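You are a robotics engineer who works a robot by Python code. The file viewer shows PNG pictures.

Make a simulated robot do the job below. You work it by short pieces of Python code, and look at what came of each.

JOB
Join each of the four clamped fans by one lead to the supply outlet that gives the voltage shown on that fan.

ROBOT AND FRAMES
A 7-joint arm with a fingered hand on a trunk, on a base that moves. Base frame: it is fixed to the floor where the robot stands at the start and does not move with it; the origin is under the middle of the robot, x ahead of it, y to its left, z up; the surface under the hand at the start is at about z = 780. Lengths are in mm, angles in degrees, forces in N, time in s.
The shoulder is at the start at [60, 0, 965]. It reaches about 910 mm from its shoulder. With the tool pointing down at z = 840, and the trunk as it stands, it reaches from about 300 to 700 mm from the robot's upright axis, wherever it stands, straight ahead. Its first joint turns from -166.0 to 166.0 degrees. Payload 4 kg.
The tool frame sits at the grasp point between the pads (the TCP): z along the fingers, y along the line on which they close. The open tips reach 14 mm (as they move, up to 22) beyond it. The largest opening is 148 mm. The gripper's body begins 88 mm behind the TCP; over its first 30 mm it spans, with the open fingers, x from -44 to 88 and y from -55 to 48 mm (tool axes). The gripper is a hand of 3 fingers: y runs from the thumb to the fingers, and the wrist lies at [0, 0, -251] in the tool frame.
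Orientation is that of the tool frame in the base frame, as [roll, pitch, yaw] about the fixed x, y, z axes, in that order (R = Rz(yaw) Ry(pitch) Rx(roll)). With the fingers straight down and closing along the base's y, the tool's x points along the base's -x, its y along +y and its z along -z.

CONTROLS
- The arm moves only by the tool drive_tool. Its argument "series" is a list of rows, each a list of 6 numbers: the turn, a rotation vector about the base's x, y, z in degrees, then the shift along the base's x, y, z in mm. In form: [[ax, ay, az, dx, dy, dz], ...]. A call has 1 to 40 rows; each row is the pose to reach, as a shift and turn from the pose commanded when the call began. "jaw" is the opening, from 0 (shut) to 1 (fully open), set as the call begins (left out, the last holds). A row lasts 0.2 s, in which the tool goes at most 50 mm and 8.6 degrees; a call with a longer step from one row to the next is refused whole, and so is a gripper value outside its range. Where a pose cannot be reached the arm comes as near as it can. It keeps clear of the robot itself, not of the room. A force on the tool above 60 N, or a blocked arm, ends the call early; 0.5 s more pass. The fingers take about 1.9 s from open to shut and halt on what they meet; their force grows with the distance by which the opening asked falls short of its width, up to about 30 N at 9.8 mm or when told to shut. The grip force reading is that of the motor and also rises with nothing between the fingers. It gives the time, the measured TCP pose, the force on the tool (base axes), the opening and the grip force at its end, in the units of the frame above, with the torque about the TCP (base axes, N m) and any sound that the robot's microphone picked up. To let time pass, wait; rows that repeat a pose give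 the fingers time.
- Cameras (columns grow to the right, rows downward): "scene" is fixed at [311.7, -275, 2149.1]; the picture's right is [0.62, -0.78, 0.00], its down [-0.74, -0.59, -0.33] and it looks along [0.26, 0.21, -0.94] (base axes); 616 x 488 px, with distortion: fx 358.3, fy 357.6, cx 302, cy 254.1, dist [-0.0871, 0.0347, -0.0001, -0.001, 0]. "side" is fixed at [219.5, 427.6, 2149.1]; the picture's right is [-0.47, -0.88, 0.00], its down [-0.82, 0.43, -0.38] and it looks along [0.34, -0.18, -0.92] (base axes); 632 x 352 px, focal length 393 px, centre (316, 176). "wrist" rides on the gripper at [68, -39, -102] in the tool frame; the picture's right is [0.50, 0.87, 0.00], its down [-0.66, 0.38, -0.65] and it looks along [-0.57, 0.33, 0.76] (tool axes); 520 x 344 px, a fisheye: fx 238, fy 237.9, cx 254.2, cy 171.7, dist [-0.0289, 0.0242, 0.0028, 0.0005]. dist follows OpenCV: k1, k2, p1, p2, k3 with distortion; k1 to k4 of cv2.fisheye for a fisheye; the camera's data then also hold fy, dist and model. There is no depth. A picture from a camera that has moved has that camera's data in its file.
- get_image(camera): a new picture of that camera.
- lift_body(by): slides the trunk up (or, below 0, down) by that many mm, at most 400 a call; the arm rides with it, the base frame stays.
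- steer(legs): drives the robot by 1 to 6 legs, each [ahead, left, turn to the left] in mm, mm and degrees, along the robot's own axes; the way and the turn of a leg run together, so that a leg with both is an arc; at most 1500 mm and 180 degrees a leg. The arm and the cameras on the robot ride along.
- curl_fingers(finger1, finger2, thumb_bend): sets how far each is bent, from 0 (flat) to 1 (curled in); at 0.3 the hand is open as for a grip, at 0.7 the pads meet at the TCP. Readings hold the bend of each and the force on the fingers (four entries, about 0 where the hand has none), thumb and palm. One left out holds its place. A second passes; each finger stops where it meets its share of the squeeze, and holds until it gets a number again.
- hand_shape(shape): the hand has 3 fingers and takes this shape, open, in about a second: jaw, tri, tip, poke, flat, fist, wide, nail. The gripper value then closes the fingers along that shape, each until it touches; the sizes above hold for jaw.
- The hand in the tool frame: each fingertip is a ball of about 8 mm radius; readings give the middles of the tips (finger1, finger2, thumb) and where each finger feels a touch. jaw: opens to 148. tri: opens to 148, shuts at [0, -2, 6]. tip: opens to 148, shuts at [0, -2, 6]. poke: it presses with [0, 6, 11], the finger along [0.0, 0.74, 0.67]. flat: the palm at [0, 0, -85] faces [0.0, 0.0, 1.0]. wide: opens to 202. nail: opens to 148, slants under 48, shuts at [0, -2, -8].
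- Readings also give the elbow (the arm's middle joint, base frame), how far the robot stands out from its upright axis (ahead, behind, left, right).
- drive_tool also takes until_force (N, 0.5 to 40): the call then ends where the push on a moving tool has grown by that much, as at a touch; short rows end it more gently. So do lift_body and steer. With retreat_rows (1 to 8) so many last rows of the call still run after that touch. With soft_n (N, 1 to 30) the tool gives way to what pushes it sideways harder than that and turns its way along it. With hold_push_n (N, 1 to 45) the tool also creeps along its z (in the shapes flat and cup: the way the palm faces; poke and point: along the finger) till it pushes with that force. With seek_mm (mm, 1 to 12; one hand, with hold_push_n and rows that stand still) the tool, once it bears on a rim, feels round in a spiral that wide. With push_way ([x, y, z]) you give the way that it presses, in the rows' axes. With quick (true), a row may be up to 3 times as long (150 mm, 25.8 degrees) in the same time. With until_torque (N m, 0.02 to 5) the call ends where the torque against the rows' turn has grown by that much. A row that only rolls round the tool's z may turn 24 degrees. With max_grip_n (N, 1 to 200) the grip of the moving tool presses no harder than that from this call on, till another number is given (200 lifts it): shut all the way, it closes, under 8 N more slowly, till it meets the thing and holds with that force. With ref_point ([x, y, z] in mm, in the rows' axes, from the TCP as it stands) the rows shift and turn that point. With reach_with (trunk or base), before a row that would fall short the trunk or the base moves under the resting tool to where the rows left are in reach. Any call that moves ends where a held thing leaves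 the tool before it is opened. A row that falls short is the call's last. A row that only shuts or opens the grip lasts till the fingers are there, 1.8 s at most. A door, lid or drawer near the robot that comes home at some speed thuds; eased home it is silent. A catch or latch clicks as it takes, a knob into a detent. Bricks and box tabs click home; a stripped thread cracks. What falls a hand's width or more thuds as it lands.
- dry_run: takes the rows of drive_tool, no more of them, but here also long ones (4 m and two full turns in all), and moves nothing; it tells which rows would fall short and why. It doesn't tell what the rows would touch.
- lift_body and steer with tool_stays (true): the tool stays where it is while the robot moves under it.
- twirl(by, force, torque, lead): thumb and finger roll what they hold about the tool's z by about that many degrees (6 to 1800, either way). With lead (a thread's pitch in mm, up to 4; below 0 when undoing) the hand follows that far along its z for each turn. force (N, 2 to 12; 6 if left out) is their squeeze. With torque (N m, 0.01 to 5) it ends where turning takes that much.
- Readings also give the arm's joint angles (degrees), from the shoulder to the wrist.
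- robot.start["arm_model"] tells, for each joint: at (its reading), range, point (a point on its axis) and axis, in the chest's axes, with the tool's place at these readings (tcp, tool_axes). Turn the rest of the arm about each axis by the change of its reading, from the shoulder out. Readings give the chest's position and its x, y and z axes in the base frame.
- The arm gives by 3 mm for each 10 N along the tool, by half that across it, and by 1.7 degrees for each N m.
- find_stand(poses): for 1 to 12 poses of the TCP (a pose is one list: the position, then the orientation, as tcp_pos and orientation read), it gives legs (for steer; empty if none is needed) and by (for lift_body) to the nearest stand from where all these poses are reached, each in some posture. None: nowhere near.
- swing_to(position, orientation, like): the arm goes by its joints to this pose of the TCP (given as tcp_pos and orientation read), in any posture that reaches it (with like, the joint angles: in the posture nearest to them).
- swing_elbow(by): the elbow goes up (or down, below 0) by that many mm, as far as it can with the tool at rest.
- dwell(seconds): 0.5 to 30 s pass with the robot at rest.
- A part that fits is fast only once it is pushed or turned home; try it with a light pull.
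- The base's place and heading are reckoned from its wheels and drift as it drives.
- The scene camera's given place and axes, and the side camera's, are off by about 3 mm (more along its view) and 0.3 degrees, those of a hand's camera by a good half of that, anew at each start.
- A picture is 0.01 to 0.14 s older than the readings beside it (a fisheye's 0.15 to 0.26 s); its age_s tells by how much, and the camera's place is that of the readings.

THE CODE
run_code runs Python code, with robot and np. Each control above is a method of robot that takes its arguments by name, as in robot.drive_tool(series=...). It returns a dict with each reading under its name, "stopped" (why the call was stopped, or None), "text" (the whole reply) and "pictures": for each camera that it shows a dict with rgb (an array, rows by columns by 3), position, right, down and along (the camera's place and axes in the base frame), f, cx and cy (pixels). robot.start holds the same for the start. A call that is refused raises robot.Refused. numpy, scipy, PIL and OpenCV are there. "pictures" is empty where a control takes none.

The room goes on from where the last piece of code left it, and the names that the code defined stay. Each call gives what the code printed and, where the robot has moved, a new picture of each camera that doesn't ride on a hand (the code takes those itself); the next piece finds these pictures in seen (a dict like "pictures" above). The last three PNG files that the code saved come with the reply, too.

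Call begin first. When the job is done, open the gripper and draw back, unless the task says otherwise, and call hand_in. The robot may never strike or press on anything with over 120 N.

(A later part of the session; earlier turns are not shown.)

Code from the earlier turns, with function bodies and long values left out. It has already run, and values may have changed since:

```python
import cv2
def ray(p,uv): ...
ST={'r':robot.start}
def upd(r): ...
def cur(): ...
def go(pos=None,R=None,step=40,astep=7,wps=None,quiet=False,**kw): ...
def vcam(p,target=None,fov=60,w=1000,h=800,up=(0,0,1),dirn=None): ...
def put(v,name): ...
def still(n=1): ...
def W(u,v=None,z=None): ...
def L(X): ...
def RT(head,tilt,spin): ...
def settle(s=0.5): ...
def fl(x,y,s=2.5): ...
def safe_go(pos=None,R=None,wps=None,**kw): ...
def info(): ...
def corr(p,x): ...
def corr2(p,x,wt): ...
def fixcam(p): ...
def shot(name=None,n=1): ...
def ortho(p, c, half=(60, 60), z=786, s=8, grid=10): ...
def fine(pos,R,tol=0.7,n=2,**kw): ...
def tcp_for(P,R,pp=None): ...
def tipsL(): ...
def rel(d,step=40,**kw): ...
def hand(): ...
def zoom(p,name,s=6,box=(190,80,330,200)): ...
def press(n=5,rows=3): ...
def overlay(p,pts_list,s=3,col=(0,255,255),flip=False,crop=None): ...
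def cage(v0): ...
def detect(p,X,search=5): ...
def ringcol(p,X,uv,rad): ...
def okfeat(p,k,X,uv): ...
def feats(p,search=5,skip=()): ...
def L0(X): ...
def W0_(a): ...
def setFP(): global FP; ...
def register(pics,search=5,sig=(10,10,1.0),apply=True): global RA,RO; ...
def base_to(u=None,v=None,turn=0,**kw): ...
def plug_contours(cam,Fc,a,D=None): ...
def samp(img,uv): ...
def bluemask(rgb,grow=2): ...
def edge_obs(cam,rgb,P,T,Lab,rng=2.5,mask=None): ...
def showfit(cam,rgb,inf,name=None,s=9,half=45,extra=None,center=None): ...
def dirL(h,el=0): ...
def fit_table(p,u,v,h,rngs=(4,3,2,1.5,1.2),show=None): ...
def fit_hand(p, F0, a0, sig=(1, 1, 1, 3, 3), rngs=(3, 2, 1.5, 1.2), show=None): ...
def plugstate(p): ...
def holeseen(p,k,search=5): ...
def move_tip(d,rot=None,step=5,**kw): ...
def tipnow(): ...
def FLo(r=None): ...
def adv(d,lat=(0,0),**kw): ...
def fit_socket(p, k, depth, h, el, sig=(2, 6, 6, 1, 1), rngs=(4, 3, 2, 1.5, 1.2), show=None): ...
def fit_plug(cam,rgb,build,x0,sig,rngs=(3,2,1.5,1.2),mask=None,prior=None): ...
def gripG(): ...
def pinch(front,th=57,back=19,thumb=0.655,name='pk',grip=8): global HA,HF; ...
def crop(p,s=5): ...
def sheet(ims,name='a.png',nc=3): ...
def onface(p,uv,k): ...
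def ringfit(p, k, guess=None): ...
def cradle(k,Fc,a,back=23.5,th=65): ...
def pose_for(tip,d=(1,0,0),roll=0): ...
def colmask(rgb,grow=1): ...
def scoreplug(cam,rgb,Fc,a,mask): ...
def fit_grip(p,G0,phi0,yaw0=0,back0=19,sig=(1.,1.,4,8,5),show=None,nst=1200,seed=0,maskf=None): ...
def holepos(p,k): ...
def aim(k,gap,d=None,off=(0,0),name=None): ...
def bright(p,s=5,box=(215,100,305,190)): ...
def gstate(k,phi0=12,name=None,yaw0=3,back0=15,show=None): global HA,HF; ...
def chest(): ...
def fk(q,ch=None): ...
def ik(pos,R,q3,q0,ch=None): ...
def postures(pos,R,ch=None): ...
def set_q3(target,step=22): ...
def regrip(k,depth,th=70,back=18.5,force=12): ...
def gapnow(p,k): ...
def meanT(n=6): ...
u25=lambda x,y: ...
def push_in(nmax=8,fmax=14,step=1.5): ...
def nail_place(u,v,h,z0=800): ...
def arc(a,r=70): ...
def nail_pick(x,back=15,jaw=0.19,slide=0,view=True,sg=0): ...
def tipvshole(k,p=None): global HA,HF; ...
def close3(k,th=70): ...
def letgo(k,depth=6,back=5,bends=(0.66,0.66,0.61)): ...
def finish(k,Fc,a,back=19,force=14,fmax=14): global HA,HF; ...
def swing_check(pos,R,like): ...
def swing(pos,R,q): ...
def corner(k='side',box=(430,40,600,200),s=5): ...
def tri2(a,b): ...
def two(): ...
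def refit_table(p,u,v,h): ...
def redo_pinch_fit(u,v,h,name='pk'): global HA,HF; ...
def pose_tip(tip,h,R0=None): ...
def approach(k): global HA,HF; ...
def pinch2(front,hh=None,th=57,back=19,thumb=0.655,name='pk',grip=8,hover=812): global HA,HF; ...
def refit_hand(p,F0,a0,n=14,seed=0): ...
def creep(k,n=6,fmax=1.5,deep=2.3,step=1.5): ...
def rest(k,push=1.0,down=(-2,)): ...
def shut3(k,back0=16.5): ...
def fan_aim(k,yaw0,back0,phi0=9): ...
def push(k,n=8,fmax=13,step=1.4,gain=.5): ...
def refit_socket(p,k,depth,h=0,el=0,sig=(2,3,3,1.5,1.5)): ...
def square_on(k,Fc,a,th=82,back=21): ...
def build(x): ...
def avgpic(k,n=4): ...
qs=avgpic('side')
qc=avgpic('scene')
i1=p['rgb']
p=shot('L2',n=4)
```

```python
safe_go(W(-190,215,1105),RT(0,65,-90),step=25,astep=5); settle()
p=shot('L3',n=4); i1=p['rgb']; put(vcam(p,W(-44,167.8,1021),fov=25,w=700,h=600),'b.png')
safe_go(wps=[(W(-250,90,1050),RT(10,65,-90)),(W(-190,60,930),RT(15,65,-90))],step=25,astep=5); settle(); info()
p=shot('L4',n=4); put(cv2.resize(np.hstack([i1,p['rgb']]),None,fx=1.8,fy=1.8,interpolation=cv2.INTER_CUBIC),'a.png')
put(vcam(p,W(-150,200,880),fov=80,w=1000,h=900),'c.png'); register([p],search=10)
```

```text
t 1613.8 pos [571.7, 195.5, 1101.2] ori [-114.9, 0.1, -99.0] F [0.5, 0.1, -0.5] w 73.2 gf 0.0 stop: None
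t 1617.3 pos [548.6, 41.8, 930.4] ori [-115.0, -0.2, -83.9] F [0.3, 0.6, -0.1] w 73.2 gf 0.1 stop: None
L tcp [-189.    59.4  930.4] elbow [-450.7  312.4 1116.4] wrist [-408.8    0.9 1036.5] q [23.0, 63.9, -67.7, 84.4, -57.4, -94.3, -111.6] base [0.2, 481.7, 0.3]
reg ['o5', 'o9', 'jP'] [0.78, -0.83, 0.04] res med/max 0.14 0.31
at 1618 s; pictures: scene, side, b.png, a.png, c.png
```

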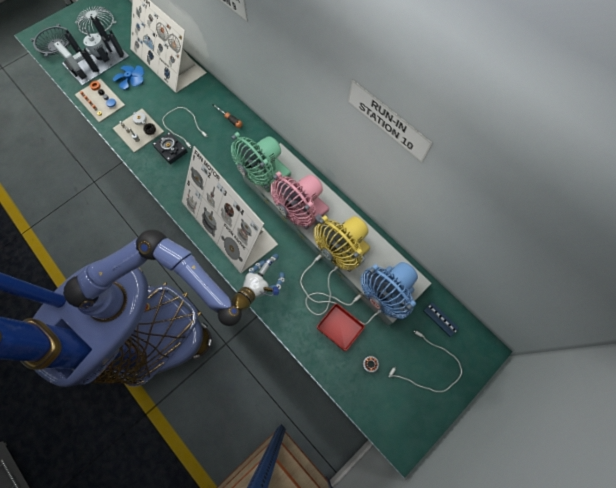

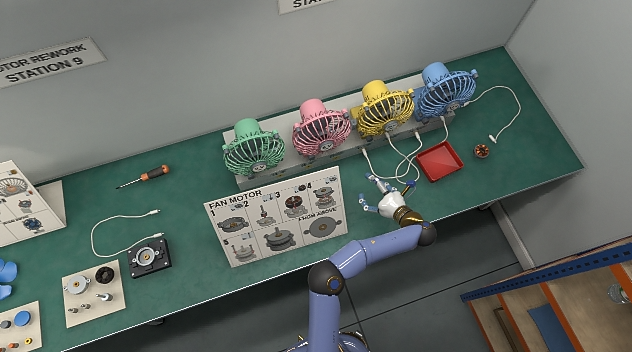

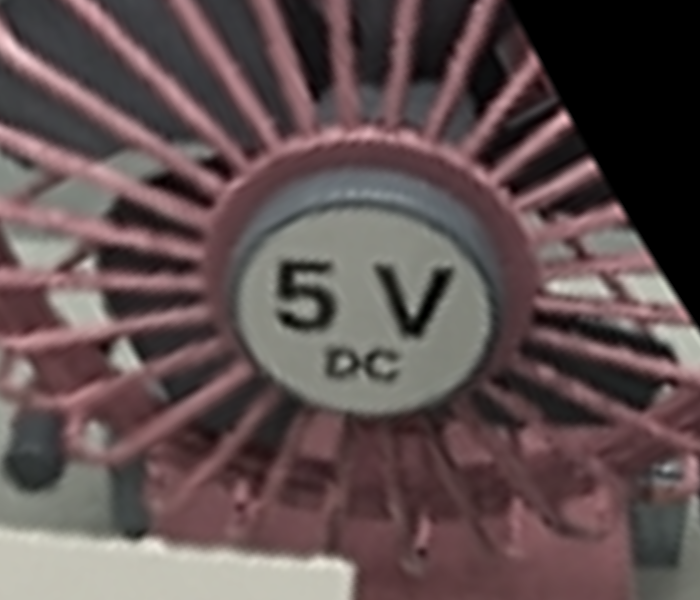

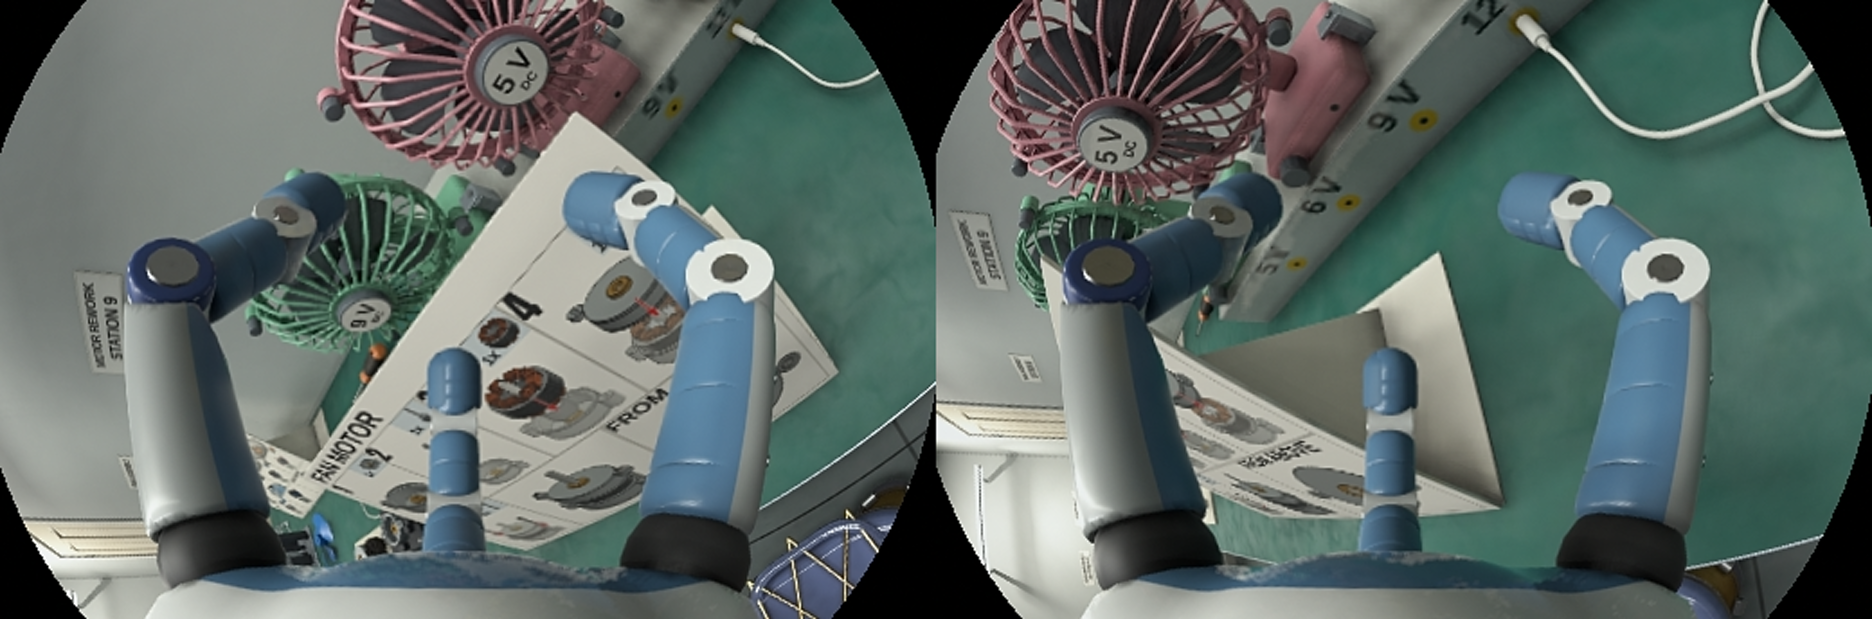

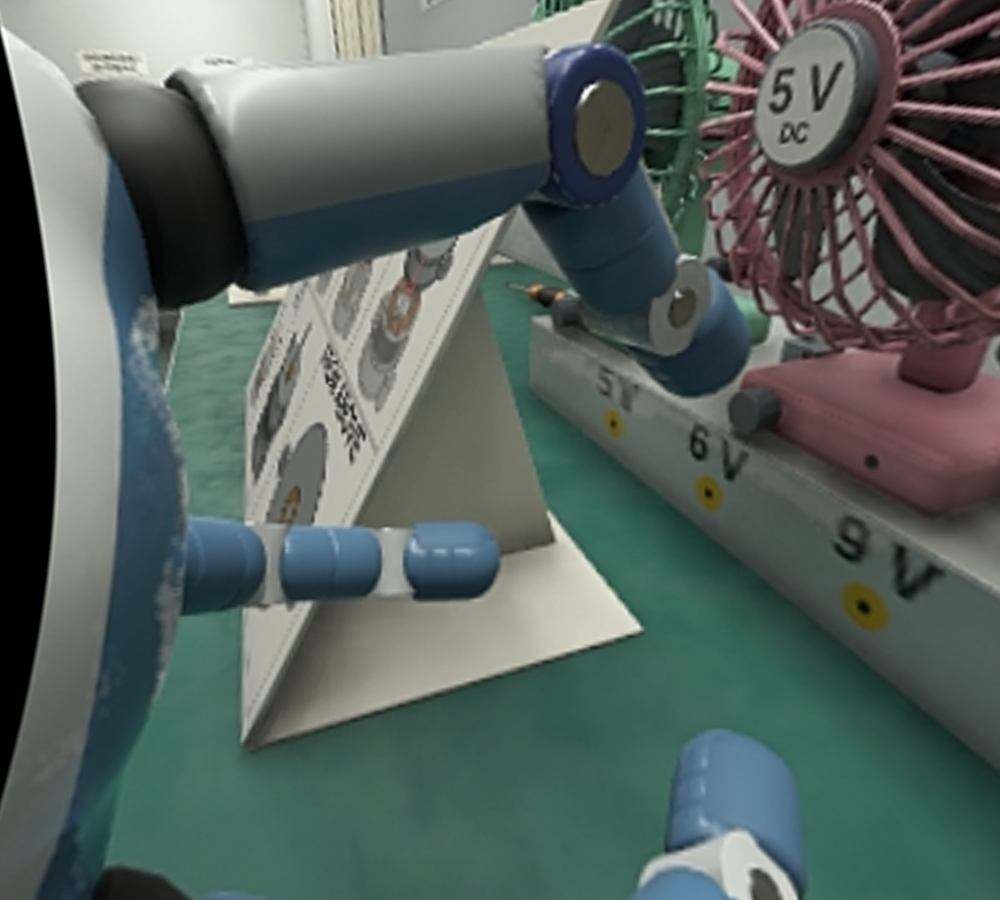

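```python
upd(robot.drive_tool(series=still(6),jaw=0.05,max_grip_n=8))
R=RT(10,60,-90)
safe_go(W(-195,90,850),R,step=20,astep=5,quiet=True); settle(); p0=shot('S0',n=2); s0=avgpic('side',2)
r=rel([0,50,0],step=2.5,until_force=6); settle(); hand(); info(); print(FLo())
p=shot('S1',n=2); put(cv2.resize(np.hstack([p0['rgb'],p['rgb']]),None,fx=1.8,fy=1.8,interpolation=cv2.INTER_CUBIC),'a.png')
s1=avgpic('side',2); put(np.vstack([ortho(q,(-170,380),(170,330),z=780,s=1.6,grid=50) for q in(s0,s1)]),'b.png')
```

```text
t 1626.6 pos [553.6, 122.7, 850.8] ori [-120.0, 0.0, -88.8] F [-1.3, -2.0, -0.5] w 7.1 gf 0.0 stop: None
tips [[9.6, 5.9, 5.8], [-10.9, 7.0, 6.0], [0.1, -12.2, 5.9]] bend [0.68, 0.67, 0.68] ff [0.1, 0.6, 0.0, 0.1, 0.0, 0.1] gf 0.1 F [0.2, 0.3, -0.3] touch [None, [-47.1, 20.8, -37.1], None]
L tcp [-196.9  141.4  851.2] elbow [-430.   397.6 1110.8] wrist [-411.   103.5  976.7] q [6.9, 64.6, -67.3, 105.4, -53.4, -86.9, -119.6] base [0.2, 481.7, 0.3]
[-0.4 -1.  -0.2]
at 1627 s; pictures: scene, side, a.png, b.png
```

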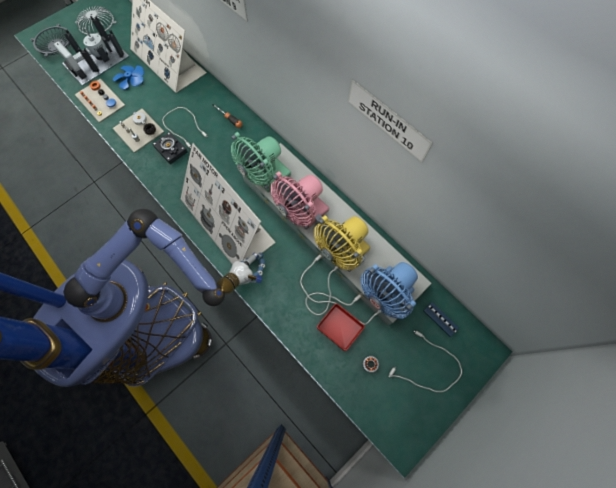

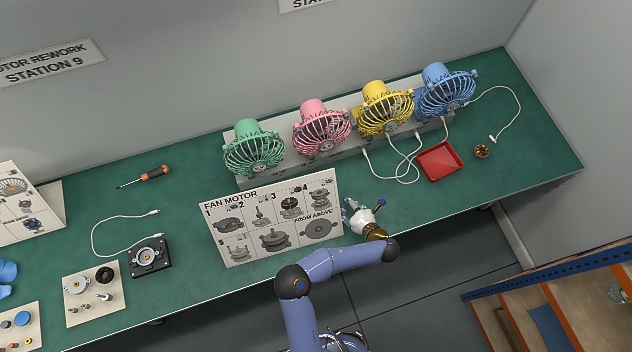

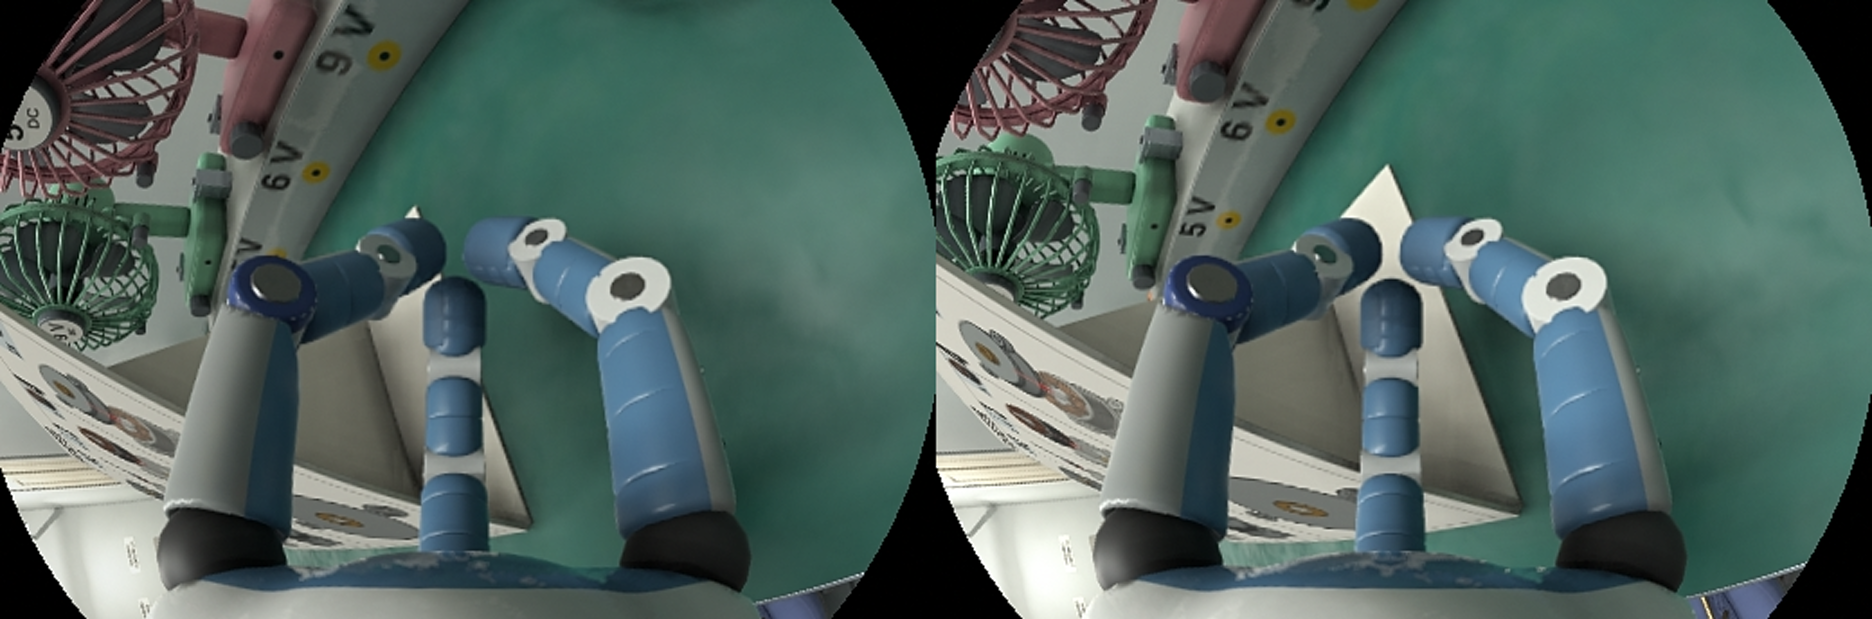

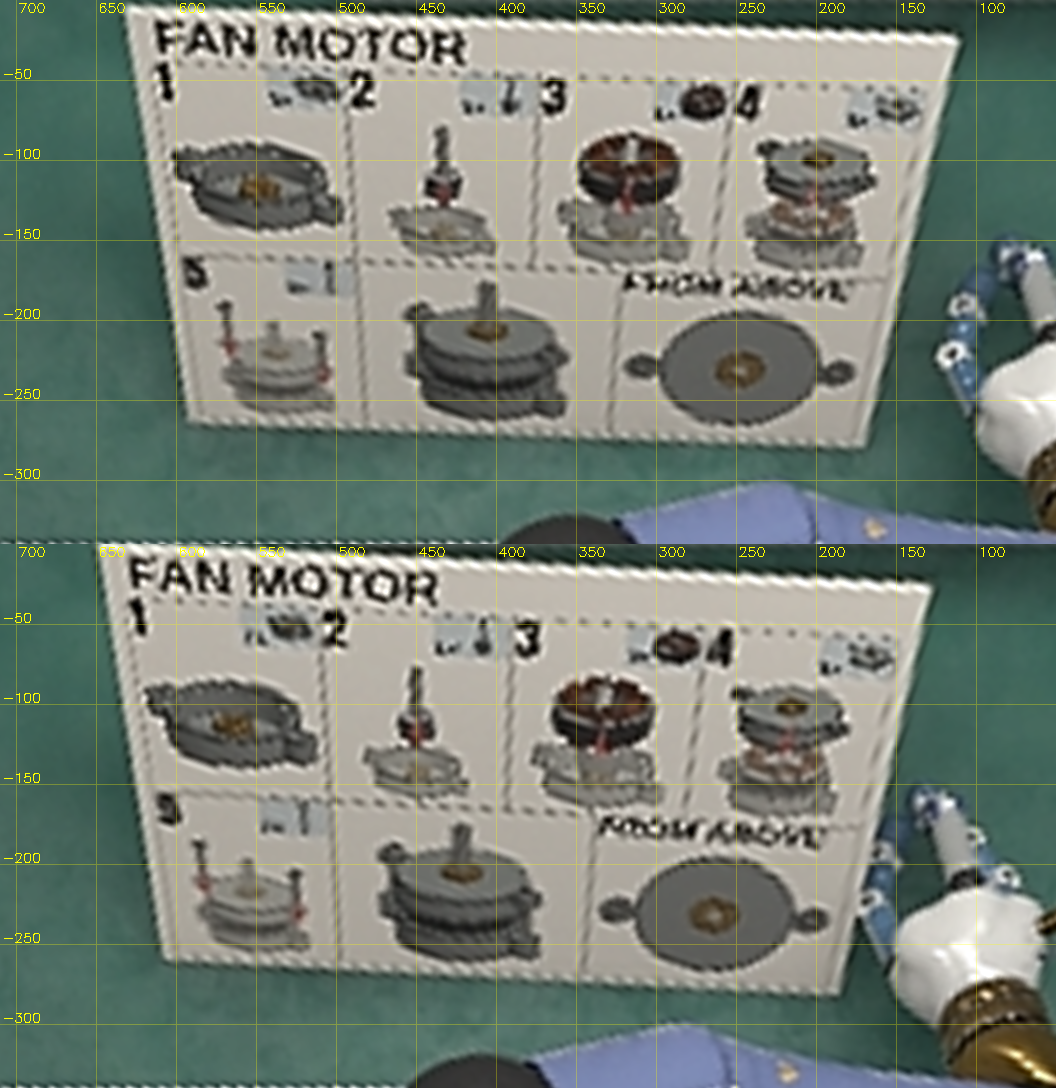

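```python
rel([-10,-45,0],step=10,quiet=True)
safe_go(wps=[(W(-300,60,950),RT(5,60,-90)),(W(-340,100,1150),RT(0,50,-90))],step=30,astep=5,quiet=True); info()
r=ST['r']; print({k:r[k] for k in r if 'chest' in k})
def tri_(ps,uvs):
    A=np.zeros((3,3)); bb=np.zeros(3)
    for p_,uv in zip(ps,uvs):
        d=ray(p_,uv); d=np.ravel(d)/np.linalg.norm(d); M=np.eye(3)-np.outer(d,d); A+=M; bb+=M@p_['position']
    return np.linalg.solve(A,bb)
qs=avgpic('side'); qc=avgpic('scene')
put(np.vstack([ortho(q,(-150,400),(90,280),z=1050,s=2.5,grid=20) for q in(qs,qc)]),'a.png')
```

```text
L tcp [-340.1  100.3 1150.8] elbow [-528.   419.9 1244. ] wrist [-531.8  100.4 1312.8] q [0.4, 40.2, -104.9, 93.1, -90.7, -98.2, -87.7] base [0.2, 481.7, 0.3]
{'chest position': [0.5, 484.4, 979.8], 'chest axes': [[1.0, 0.0037, -0.0002], [-0.0037, 1.0, 0.0001], [0.0002, -0.0001, 1.0]]}
at 1631 s; pictures: scene, side, a.png
```

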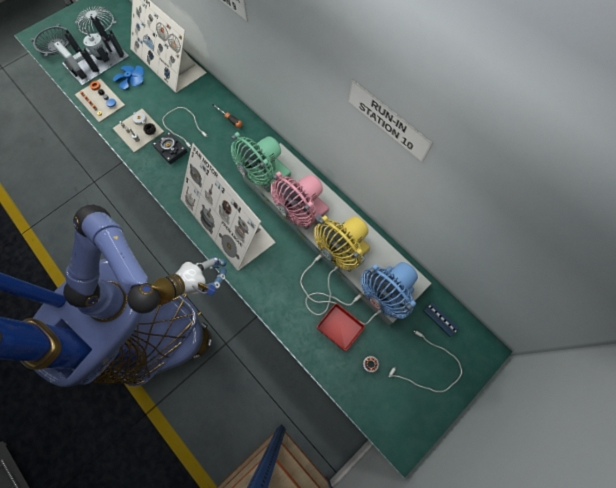

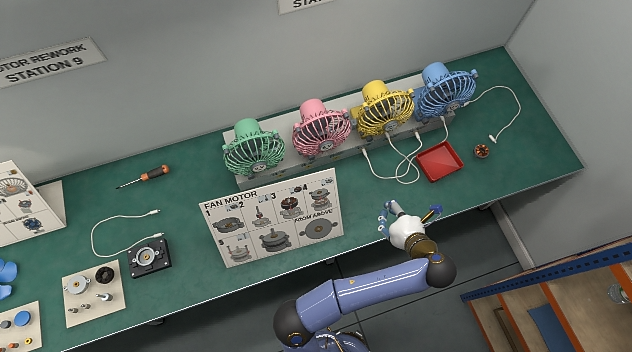

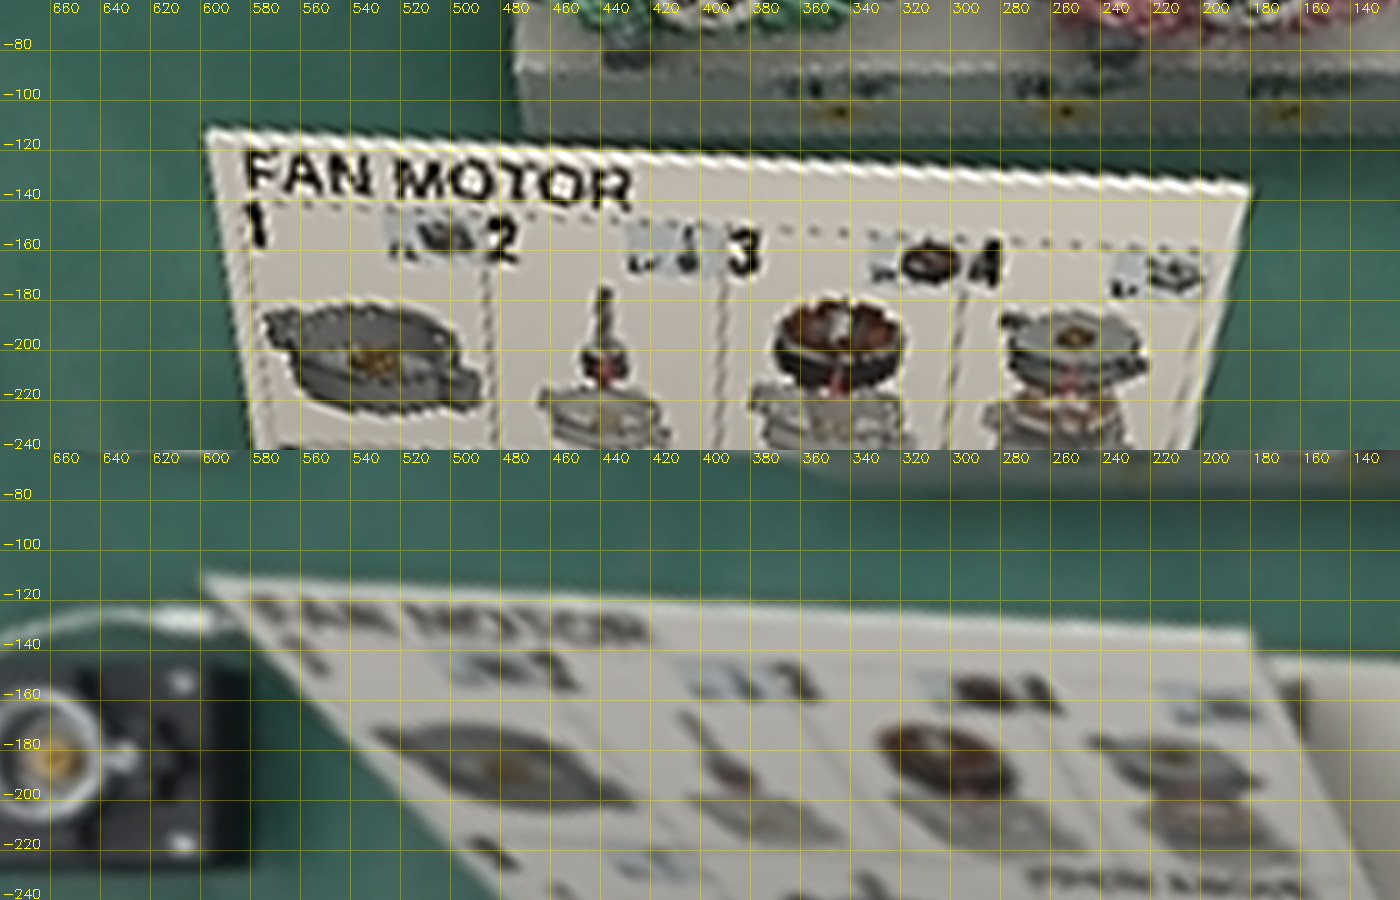

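```python
cp,cR=chest(); print(L(cp))
def chAt(u,v,z): return (W(u,v,z),cR)
for bu,bv,cz in[(-650,500,1150),(-650,620,1150),(-650,350,1150)]:
    print('== base',bu,bv,cz)
    for nm,P,R in[('grip',(-137,390,1025),RT(-3,-22,-90)),('mid',(-230,530,1060),RT(-40,-22,-90)),('park',(-100,610,1025),RT(-88,-22,-90))]:
        for q3 in(-70,-35):
            q,e=ik(W(P),R,q3,[0,50,q3,60,-130,-90,0],chAt(bu,bv,cz)); print(nm,q3,np.round(q),round(e),'elbow',np.round(L(fk(q,chAt(bu,bv,cz))[2][3])))
```

```text
[-799.8  412.7  979.8]
== base -650 500 1150
grip -70 [ -12.   63.  -70.   74. -136.  -97.  -41.] 0 elbow [-294.  590. 1292.]
grip -35 [   2.   48.  -35.   74. -162.  -87.  -24.] 0 elbow [-321.  523. 1355.]
mid -70 [ -36.   39.  -70.  106. -139.  -87.    1.] 0 elbow [-410.  645. 1402.]
mid -35 [ -14.   24.  -35.  106. -156.  -76.   18.] 0 elbow [-432.  554. 1446.]
park -70 [ -35.   54.  -70.   93. -110.  -86.   48.] 0 elbow [-366.  680. 1338.]
park -35 [ -16.   37.  -35.   93. -133.  -67.   60.] 0 elbow [-379.  588. 1403.]
== base -650 620 1150
grip -70 [   5.   68.  -70.   60. -136. -100.  -48.] 0 elbow [-273.  616. 1266.]
grip -35 [  17.   55.  -35.   60. -163.  -92.  -34.] 0 elbow [-304.  570. 1319.]
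mid -70 [ -18.   44.  -70.   99. -141.  -91.  -14.] 0 elbow [-358.  710. 1382.]
mid -35 [   3.   28.  -35.   99. -160.  -80.    4.] 0 elbow [-404.  629. 1433.]
park -70 [ -20.   56.  -70.   90. -112.  -91.   37.] 0 elbow [-324.  738. 1329.]
park -35 [  -2.   39.  -35.   90. -136.  -73.   49.] 0 elbow [-358.  654. 1395.]
== base -650 350 1150
grip -70 [ -30.   61.  -70.   78. -133.  -98.  -27.] 0 elbow [-335.  522. 1301.]
grip -35 [ -15.   45.  -35.   78. -157.  -86.  -10.] 0 elbow [-344.  446. 1365.]
mid -70 [ -54.   42.  -70.  103. -130.  -88.   18.] 0 elbow [-456.  553. 1393.]
mid -35 [ -33.   26.  -35.  103. -148.  -75.   34.] 0 elbow [-448.  459. 1440.]
park -70 [ -49.   57.  -70.   87. -104.  -83.   66.] 0 elbow [-408.  587. 1321.]
park -35 [ -32.   40.  -35.   87. -130.  -64.   76.] 0 elbow [-395.  501. 1387.]
at 1631 s; pictures: none, as the robot has not moved
```

```python
upd(robot.lift_body(by=150)); r=base_to(u=-660,v=510); info()
upd(robot.drive_tool(series=still(4),jaw=0.3,max_grip_n=10))
R=RT(-3,-22,-90)
safe_go(wps=[(W(-190,300,1270),RT(0,15,-90)),(W(-165,390,1170),R)],step=25,astep=6); settle(); info()
p=shot('S2',n=2); put(cv2.resize(p['rgb'],None,fx=2,fy=2,interpolation=cv2.INTER_CUBIC),'a.png'); put(ortho(p,(-130,390),(80,240),z=1050,s=2.5,grid=20),'b.png')
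```

```text
t 1635.6 pos [559.3, 182.5, 1299.9] ori [-129.9, -0.1, -98.7] F [-0.1, 0.2, 0.4] w 7.8 gf 0.1 stop: None
base L [-664.3  511.6    0. ] 0.2
L tcp [-200.9  201.1 1299.9] elbow [-390.3  519.7 1395.1] wrist [-393.5  200.6 1460.9] q [0.5, 40.4, -105.1, 93.2, -90.4, -98.5, -87.8] base [149.7, 561.1, 0.2]
t 1640.2 pos [623.9, 364.6, 1170.5] ori [157.4, -0.2, -101.7] F [0.3, 0.3, 0.4] w 43.7 gf 0.1 stop: None
L tcp [-165.5  390.9 1170.7] elbow [-338.   561.2 1331.2] wrist [ -70.4  385.7 1402.9] q [-6.8, 51.0, -72.7, 57.7, -145.7, -115.8, -40.1] base [149.4, 560.9, 0.2]
at 1641 s; pictures: scene, side, a.png, b.png
```

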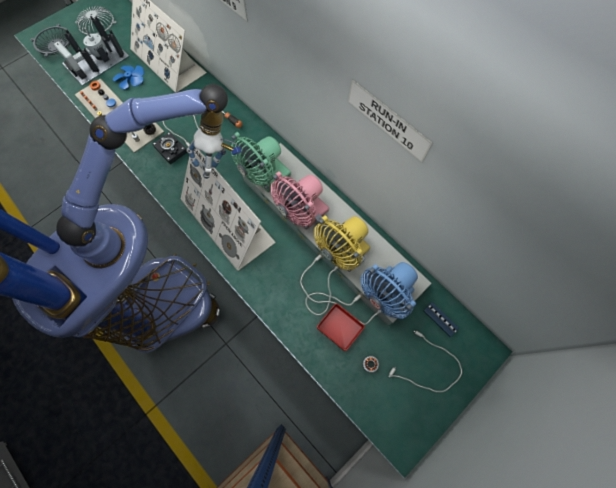

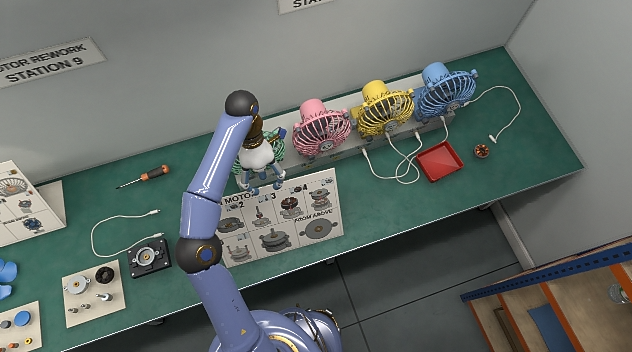

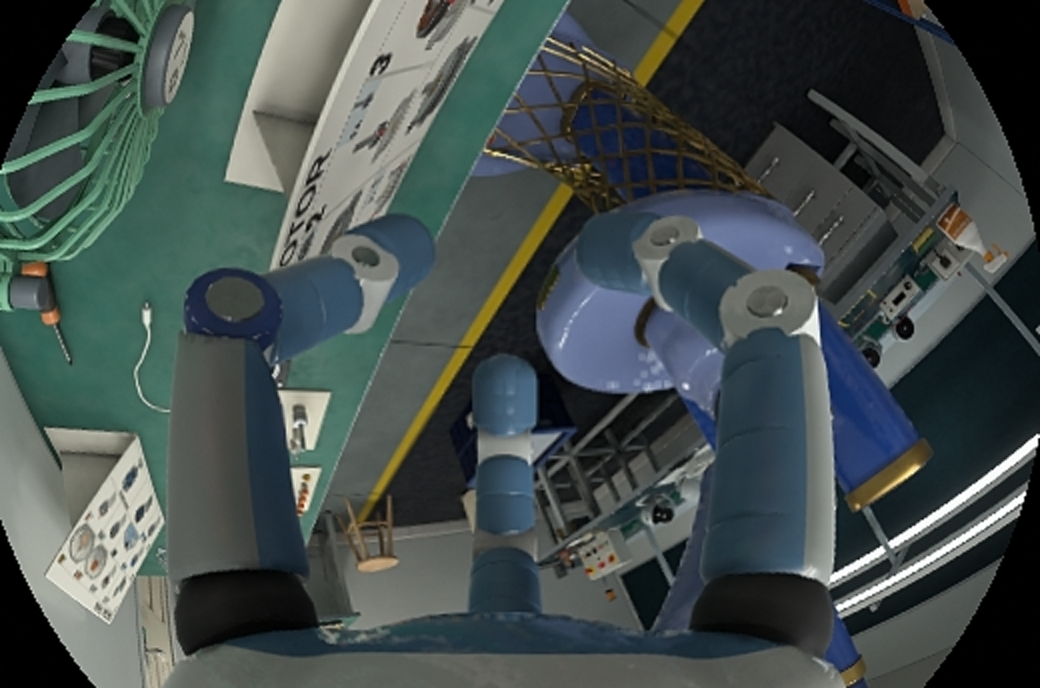

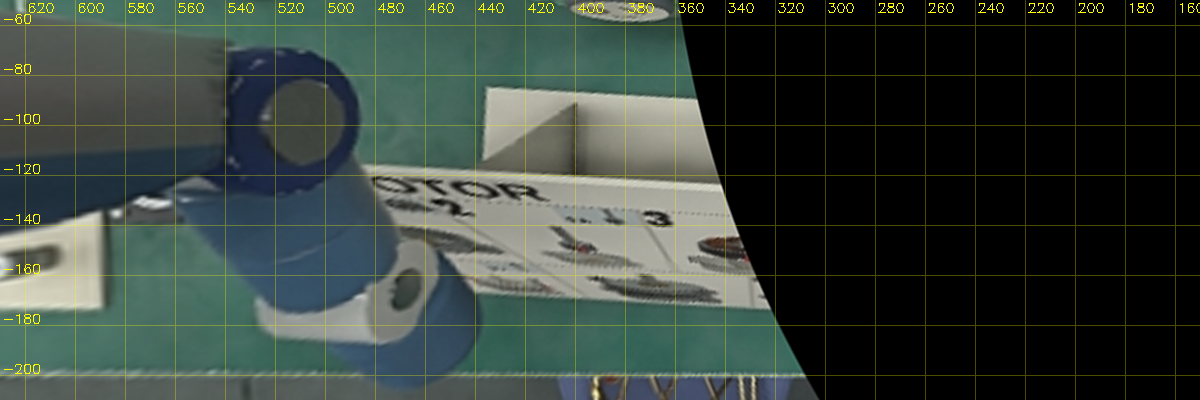

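```python
safe_go(W(-131,389.5,1080),R,step=15,quiet=True); settle(); p=shot(); i1=p['rgb']; print(tipsL())
r=go(W(-138,389.5,1026),R,step=4,until_force=1.5); settle(); p=shot(); hand(); info(); print(FLo())
put(cv2.resize(np.hstack([i1,p['rgb']]),None,fx=1.8,fy=1.8,interpolation=cv2.INTER_CUBIC),'a.png')
```

```text
[[-148.8  362.8 1079.7]
 [-146.   414.3 1080. ]
 [-105.6  386.3 1063.3]]
t 1646.3 pos [653.7, 359.5, 1024.5] ori [158.2, 0.0, -102.2] F [0.5, 0.0, -1.1] w 43.7 gf 0.0 stop: None
tips [[25.7, 15.0, 6.7], [-25.9, 15.0, 6.1], [0.0, -30.0, 6.1]] bend [0.58, 0.58, 0.58] ff [0.0, 0.1, 0.1, 0.1, 0.0, 0.1] gf 0.2 F [0.5, 0.4, 0.0] touch None
L tcp [-135.1  390.3 1024.6] elbow [-301.9  577.9 1279. ] wrist [ -42.   385.  1257.6] q [-7.8, 61.2, -66.9, 67.1, -139.1, -99.8, -38.8] base [149.4, 560.9, 0.2]
[-0.1 -0.2  0.2]
at 1647 s; pictures: scene, side, a.png
```

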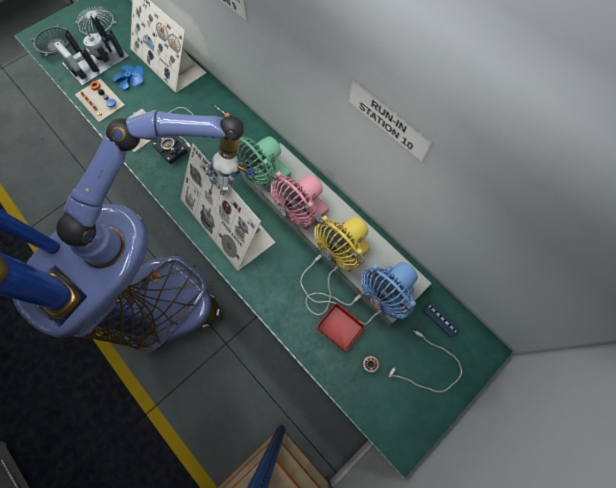

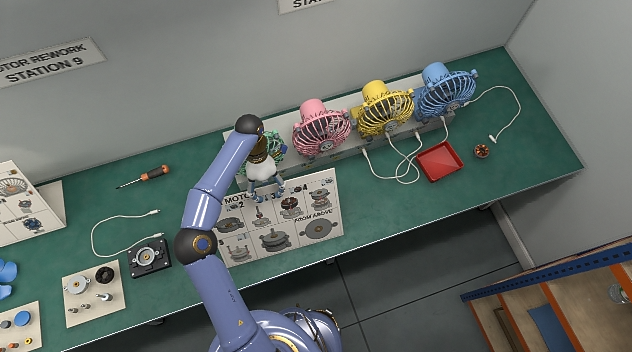

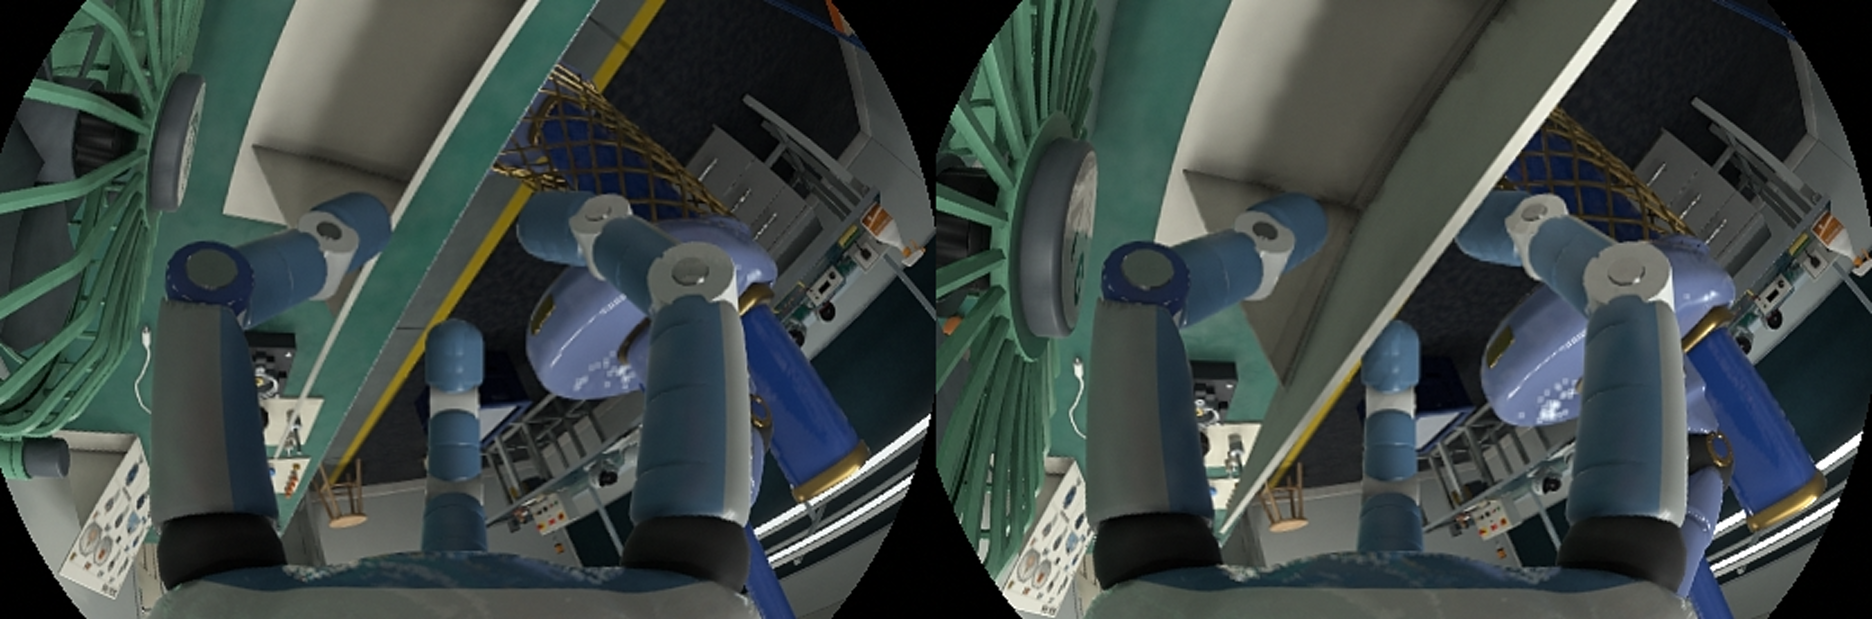

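```python
upd(robot.drive_tool(series=still(8),jaw=0,max_grip_n=10)); settle(); hand(); print(FLo())
upd(robot.drive_tool(series=still(4),jaw=0,max_grip_n=28)); settle(); hand(); print(FLo())
SIGN0=(L(cur()[0]).copy(),)
rel([0,0,12],step=2,quiet=True); settle(1); hand(); print(FLo(),ST['r'].get('torque'),ST['r']['text'][:600])
p=shot(); put(cv2.resize(p['rgb'],None,fx=2,fy=2,interpolation=cv2.INTER_CUBIC),'a.png')
qs=avgpic('side',2); qc=avgpic('scene',2)
put(np.vstack([ortho(q,(-190,400),(150,280),z=780,s=1.8,grid=20) for q in(qs,qc)]),'b.png')
```

```text
tips [[6.3, 5.8, 5.9], [-5.5, 7.0, 6.6], [0.9, -6.7, 8.0]] bend [0.7, 0.7, 0.7] ff [10.0, 10.0, 0.0, 0.0, 11.9, 0.1] gf 10.1 F [-1.6, 1.2, 0.0] touch [[4.4, 2.2, 7.6], [-3.4, 4.1, 6.8], [0.1, -1.3, 6.7]]
[-0.7  0.3  0.3]
tips [[5.6, 6.1, 4.2], [-5.2, 6.4, 5.1], [-0.4, -6.9, 5.7]] bend [0.7, 0.7, 0.7] ff [0.1, 0.1, 0.1, 0.1, 28.3, 0.1] gf 28.4 F [0.1, 0.4, -0.5] touch [None, None, [0.0, -2.5, 5.5]]
[-0.4  0.1  0.1]
tips [[5.6, 6.1, 4.2], [-5.2, 6.4, 5.1], [-0.3, -5.7, 6.3]] bend [0.7, 0.7, 0.7] ff [0.1, 0.1, 0.0, 0.0, 28.2, 0.1] gf 27.9 F [0.2, -0.2, -2.4] touch [None, None, [-0.1, -1.6, 5.7]]
[ 0.3  0.  -1.8] None time_s: 1654.5
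tcp_pos: [653.5, 360.3, 1037.9]
orientation: [158.2, 0.1, -102.2]
wrist_force: [0.2, -0.2, -2.4]
mean force: [0.33, -0.02, -1.76]
wrist_torque: [-0.02, -0.02, -0.02]
grip_width: 0.0
grip_force: 27.9
shape: jaw
bend: [0.7, 0.7, 0.7]
finger forces: [0.1, 0.1, 0.0, 0.0, 28.2, 0.1]
fingertips: [[5.6, 6.1, 4.2], [-5.2, 6.4, 5.1], [-0.3, -5.7, 6.3]]
touch: [-, -, [-0.1, -1.6, 5.7]]
joint angles: [-7.8, 60.3, -67.3, 66.3, -139.6, -101.1, -38.4]
elbow: [515.9, 567.7, 1284.0]
trunk travel left (down, up): [-565.0, 25.0]
robot x, y, heading: [149.4, 560.9, 0.2]
stands out: [654.0, 352.0,
at 1654 s; pictures: scene, side, a.png, b.png
```

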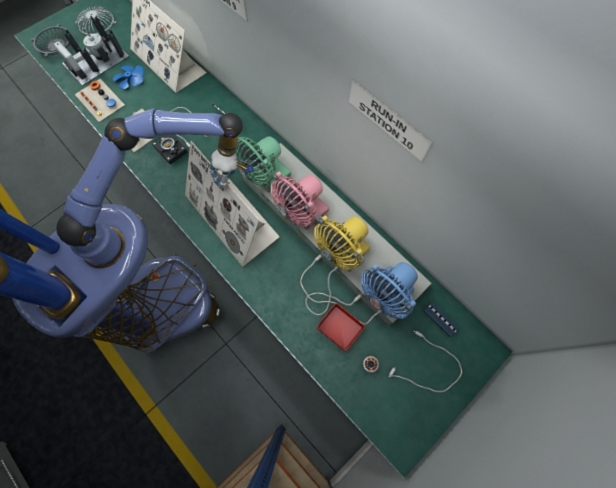

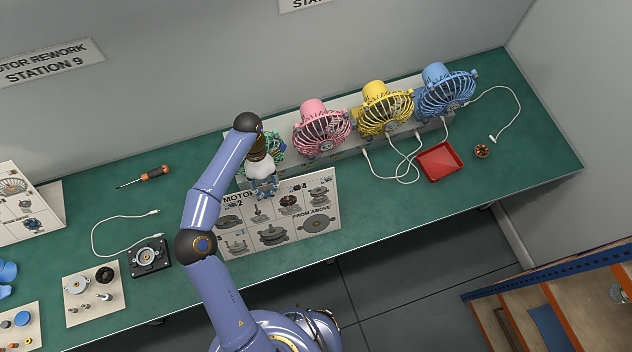

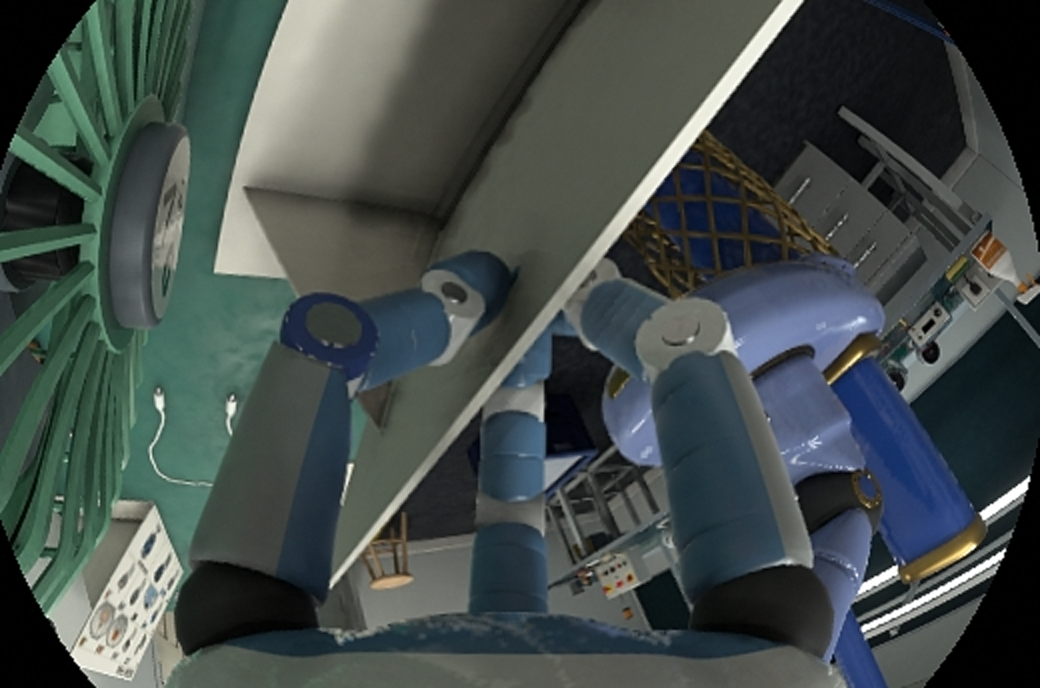

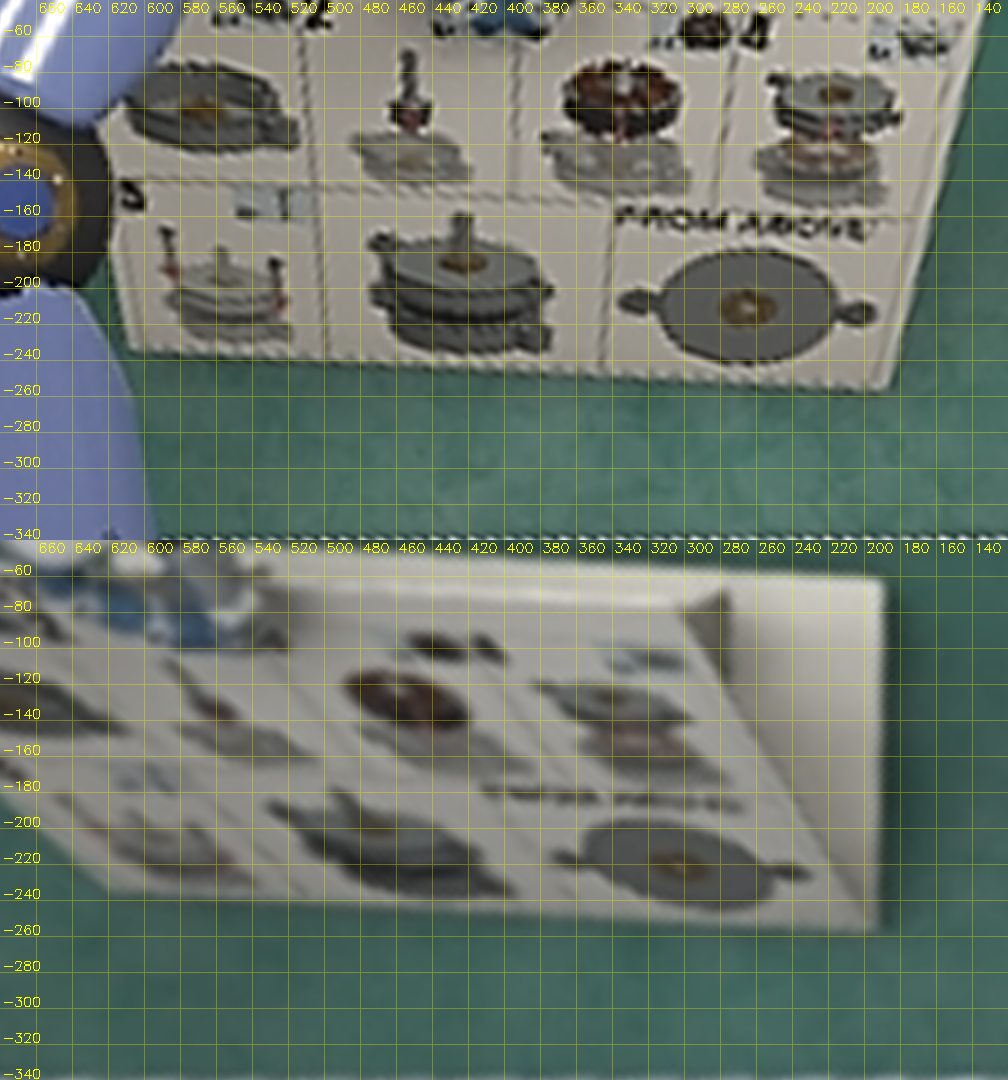

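```python
rel([0,0,14],step=3,quiet=True); settle(1); print(FLo(),ST['r']['wrist_torque'])
zc=L(cur()[0])[2]
def SR(h): return RT(h,-22,-90)
r=safe_go(wps=[(W(-210,470,zc),SR(-3)),(W(-230,520,zc),SR(-35))],step=8,astep=2.5,until_force=4); settle(1); hand(); info(); print(FLo())
qs=avgpic('side',2); qc=avgpic('scene',2)
put(np.vstack([ortho(q,(-130,560),(260,380),z=785,s=1.2,grid=50) for q in(qs,qc)]),'b.png')
```

```text
[ 0.   0.1 -2.6] [-0.01, -0.08, 0.0]
t 1664.0 pos [581.4, 503.0, 1050.3] ori [157.6, 0.1, -133.9] F [0.4, 0.2, -2.1] w 0.0 gf 28.1 stop: None
tips [[5.6, 6.1, 4.2], [-5.2, 6.4, 5.1], [-0.3, -5.7, 6.3]] bend [0.7, 0.7, 0.7] ff [0.0, 0.0, 0.1, 0.1, 28.8, 0.1] gf 28.1 F [-0.8, -0.5, -3.1] touch [None, None, [-0.5, -1.5, 6.0]]
L tcp [-228.4  521.3 1050.1] elbow [-392.8  678.3 1338.9] wrist [-150.5  465.8 1282.2] q [-35.2, 50.1, -79.8, 100.1, -133.2, -97.7, -11.7] base [149.4, 560.9, 0.2]
[ 0.1 -0.3 -2.7]
at 1665 s; pictures: scene, side, b.png
```

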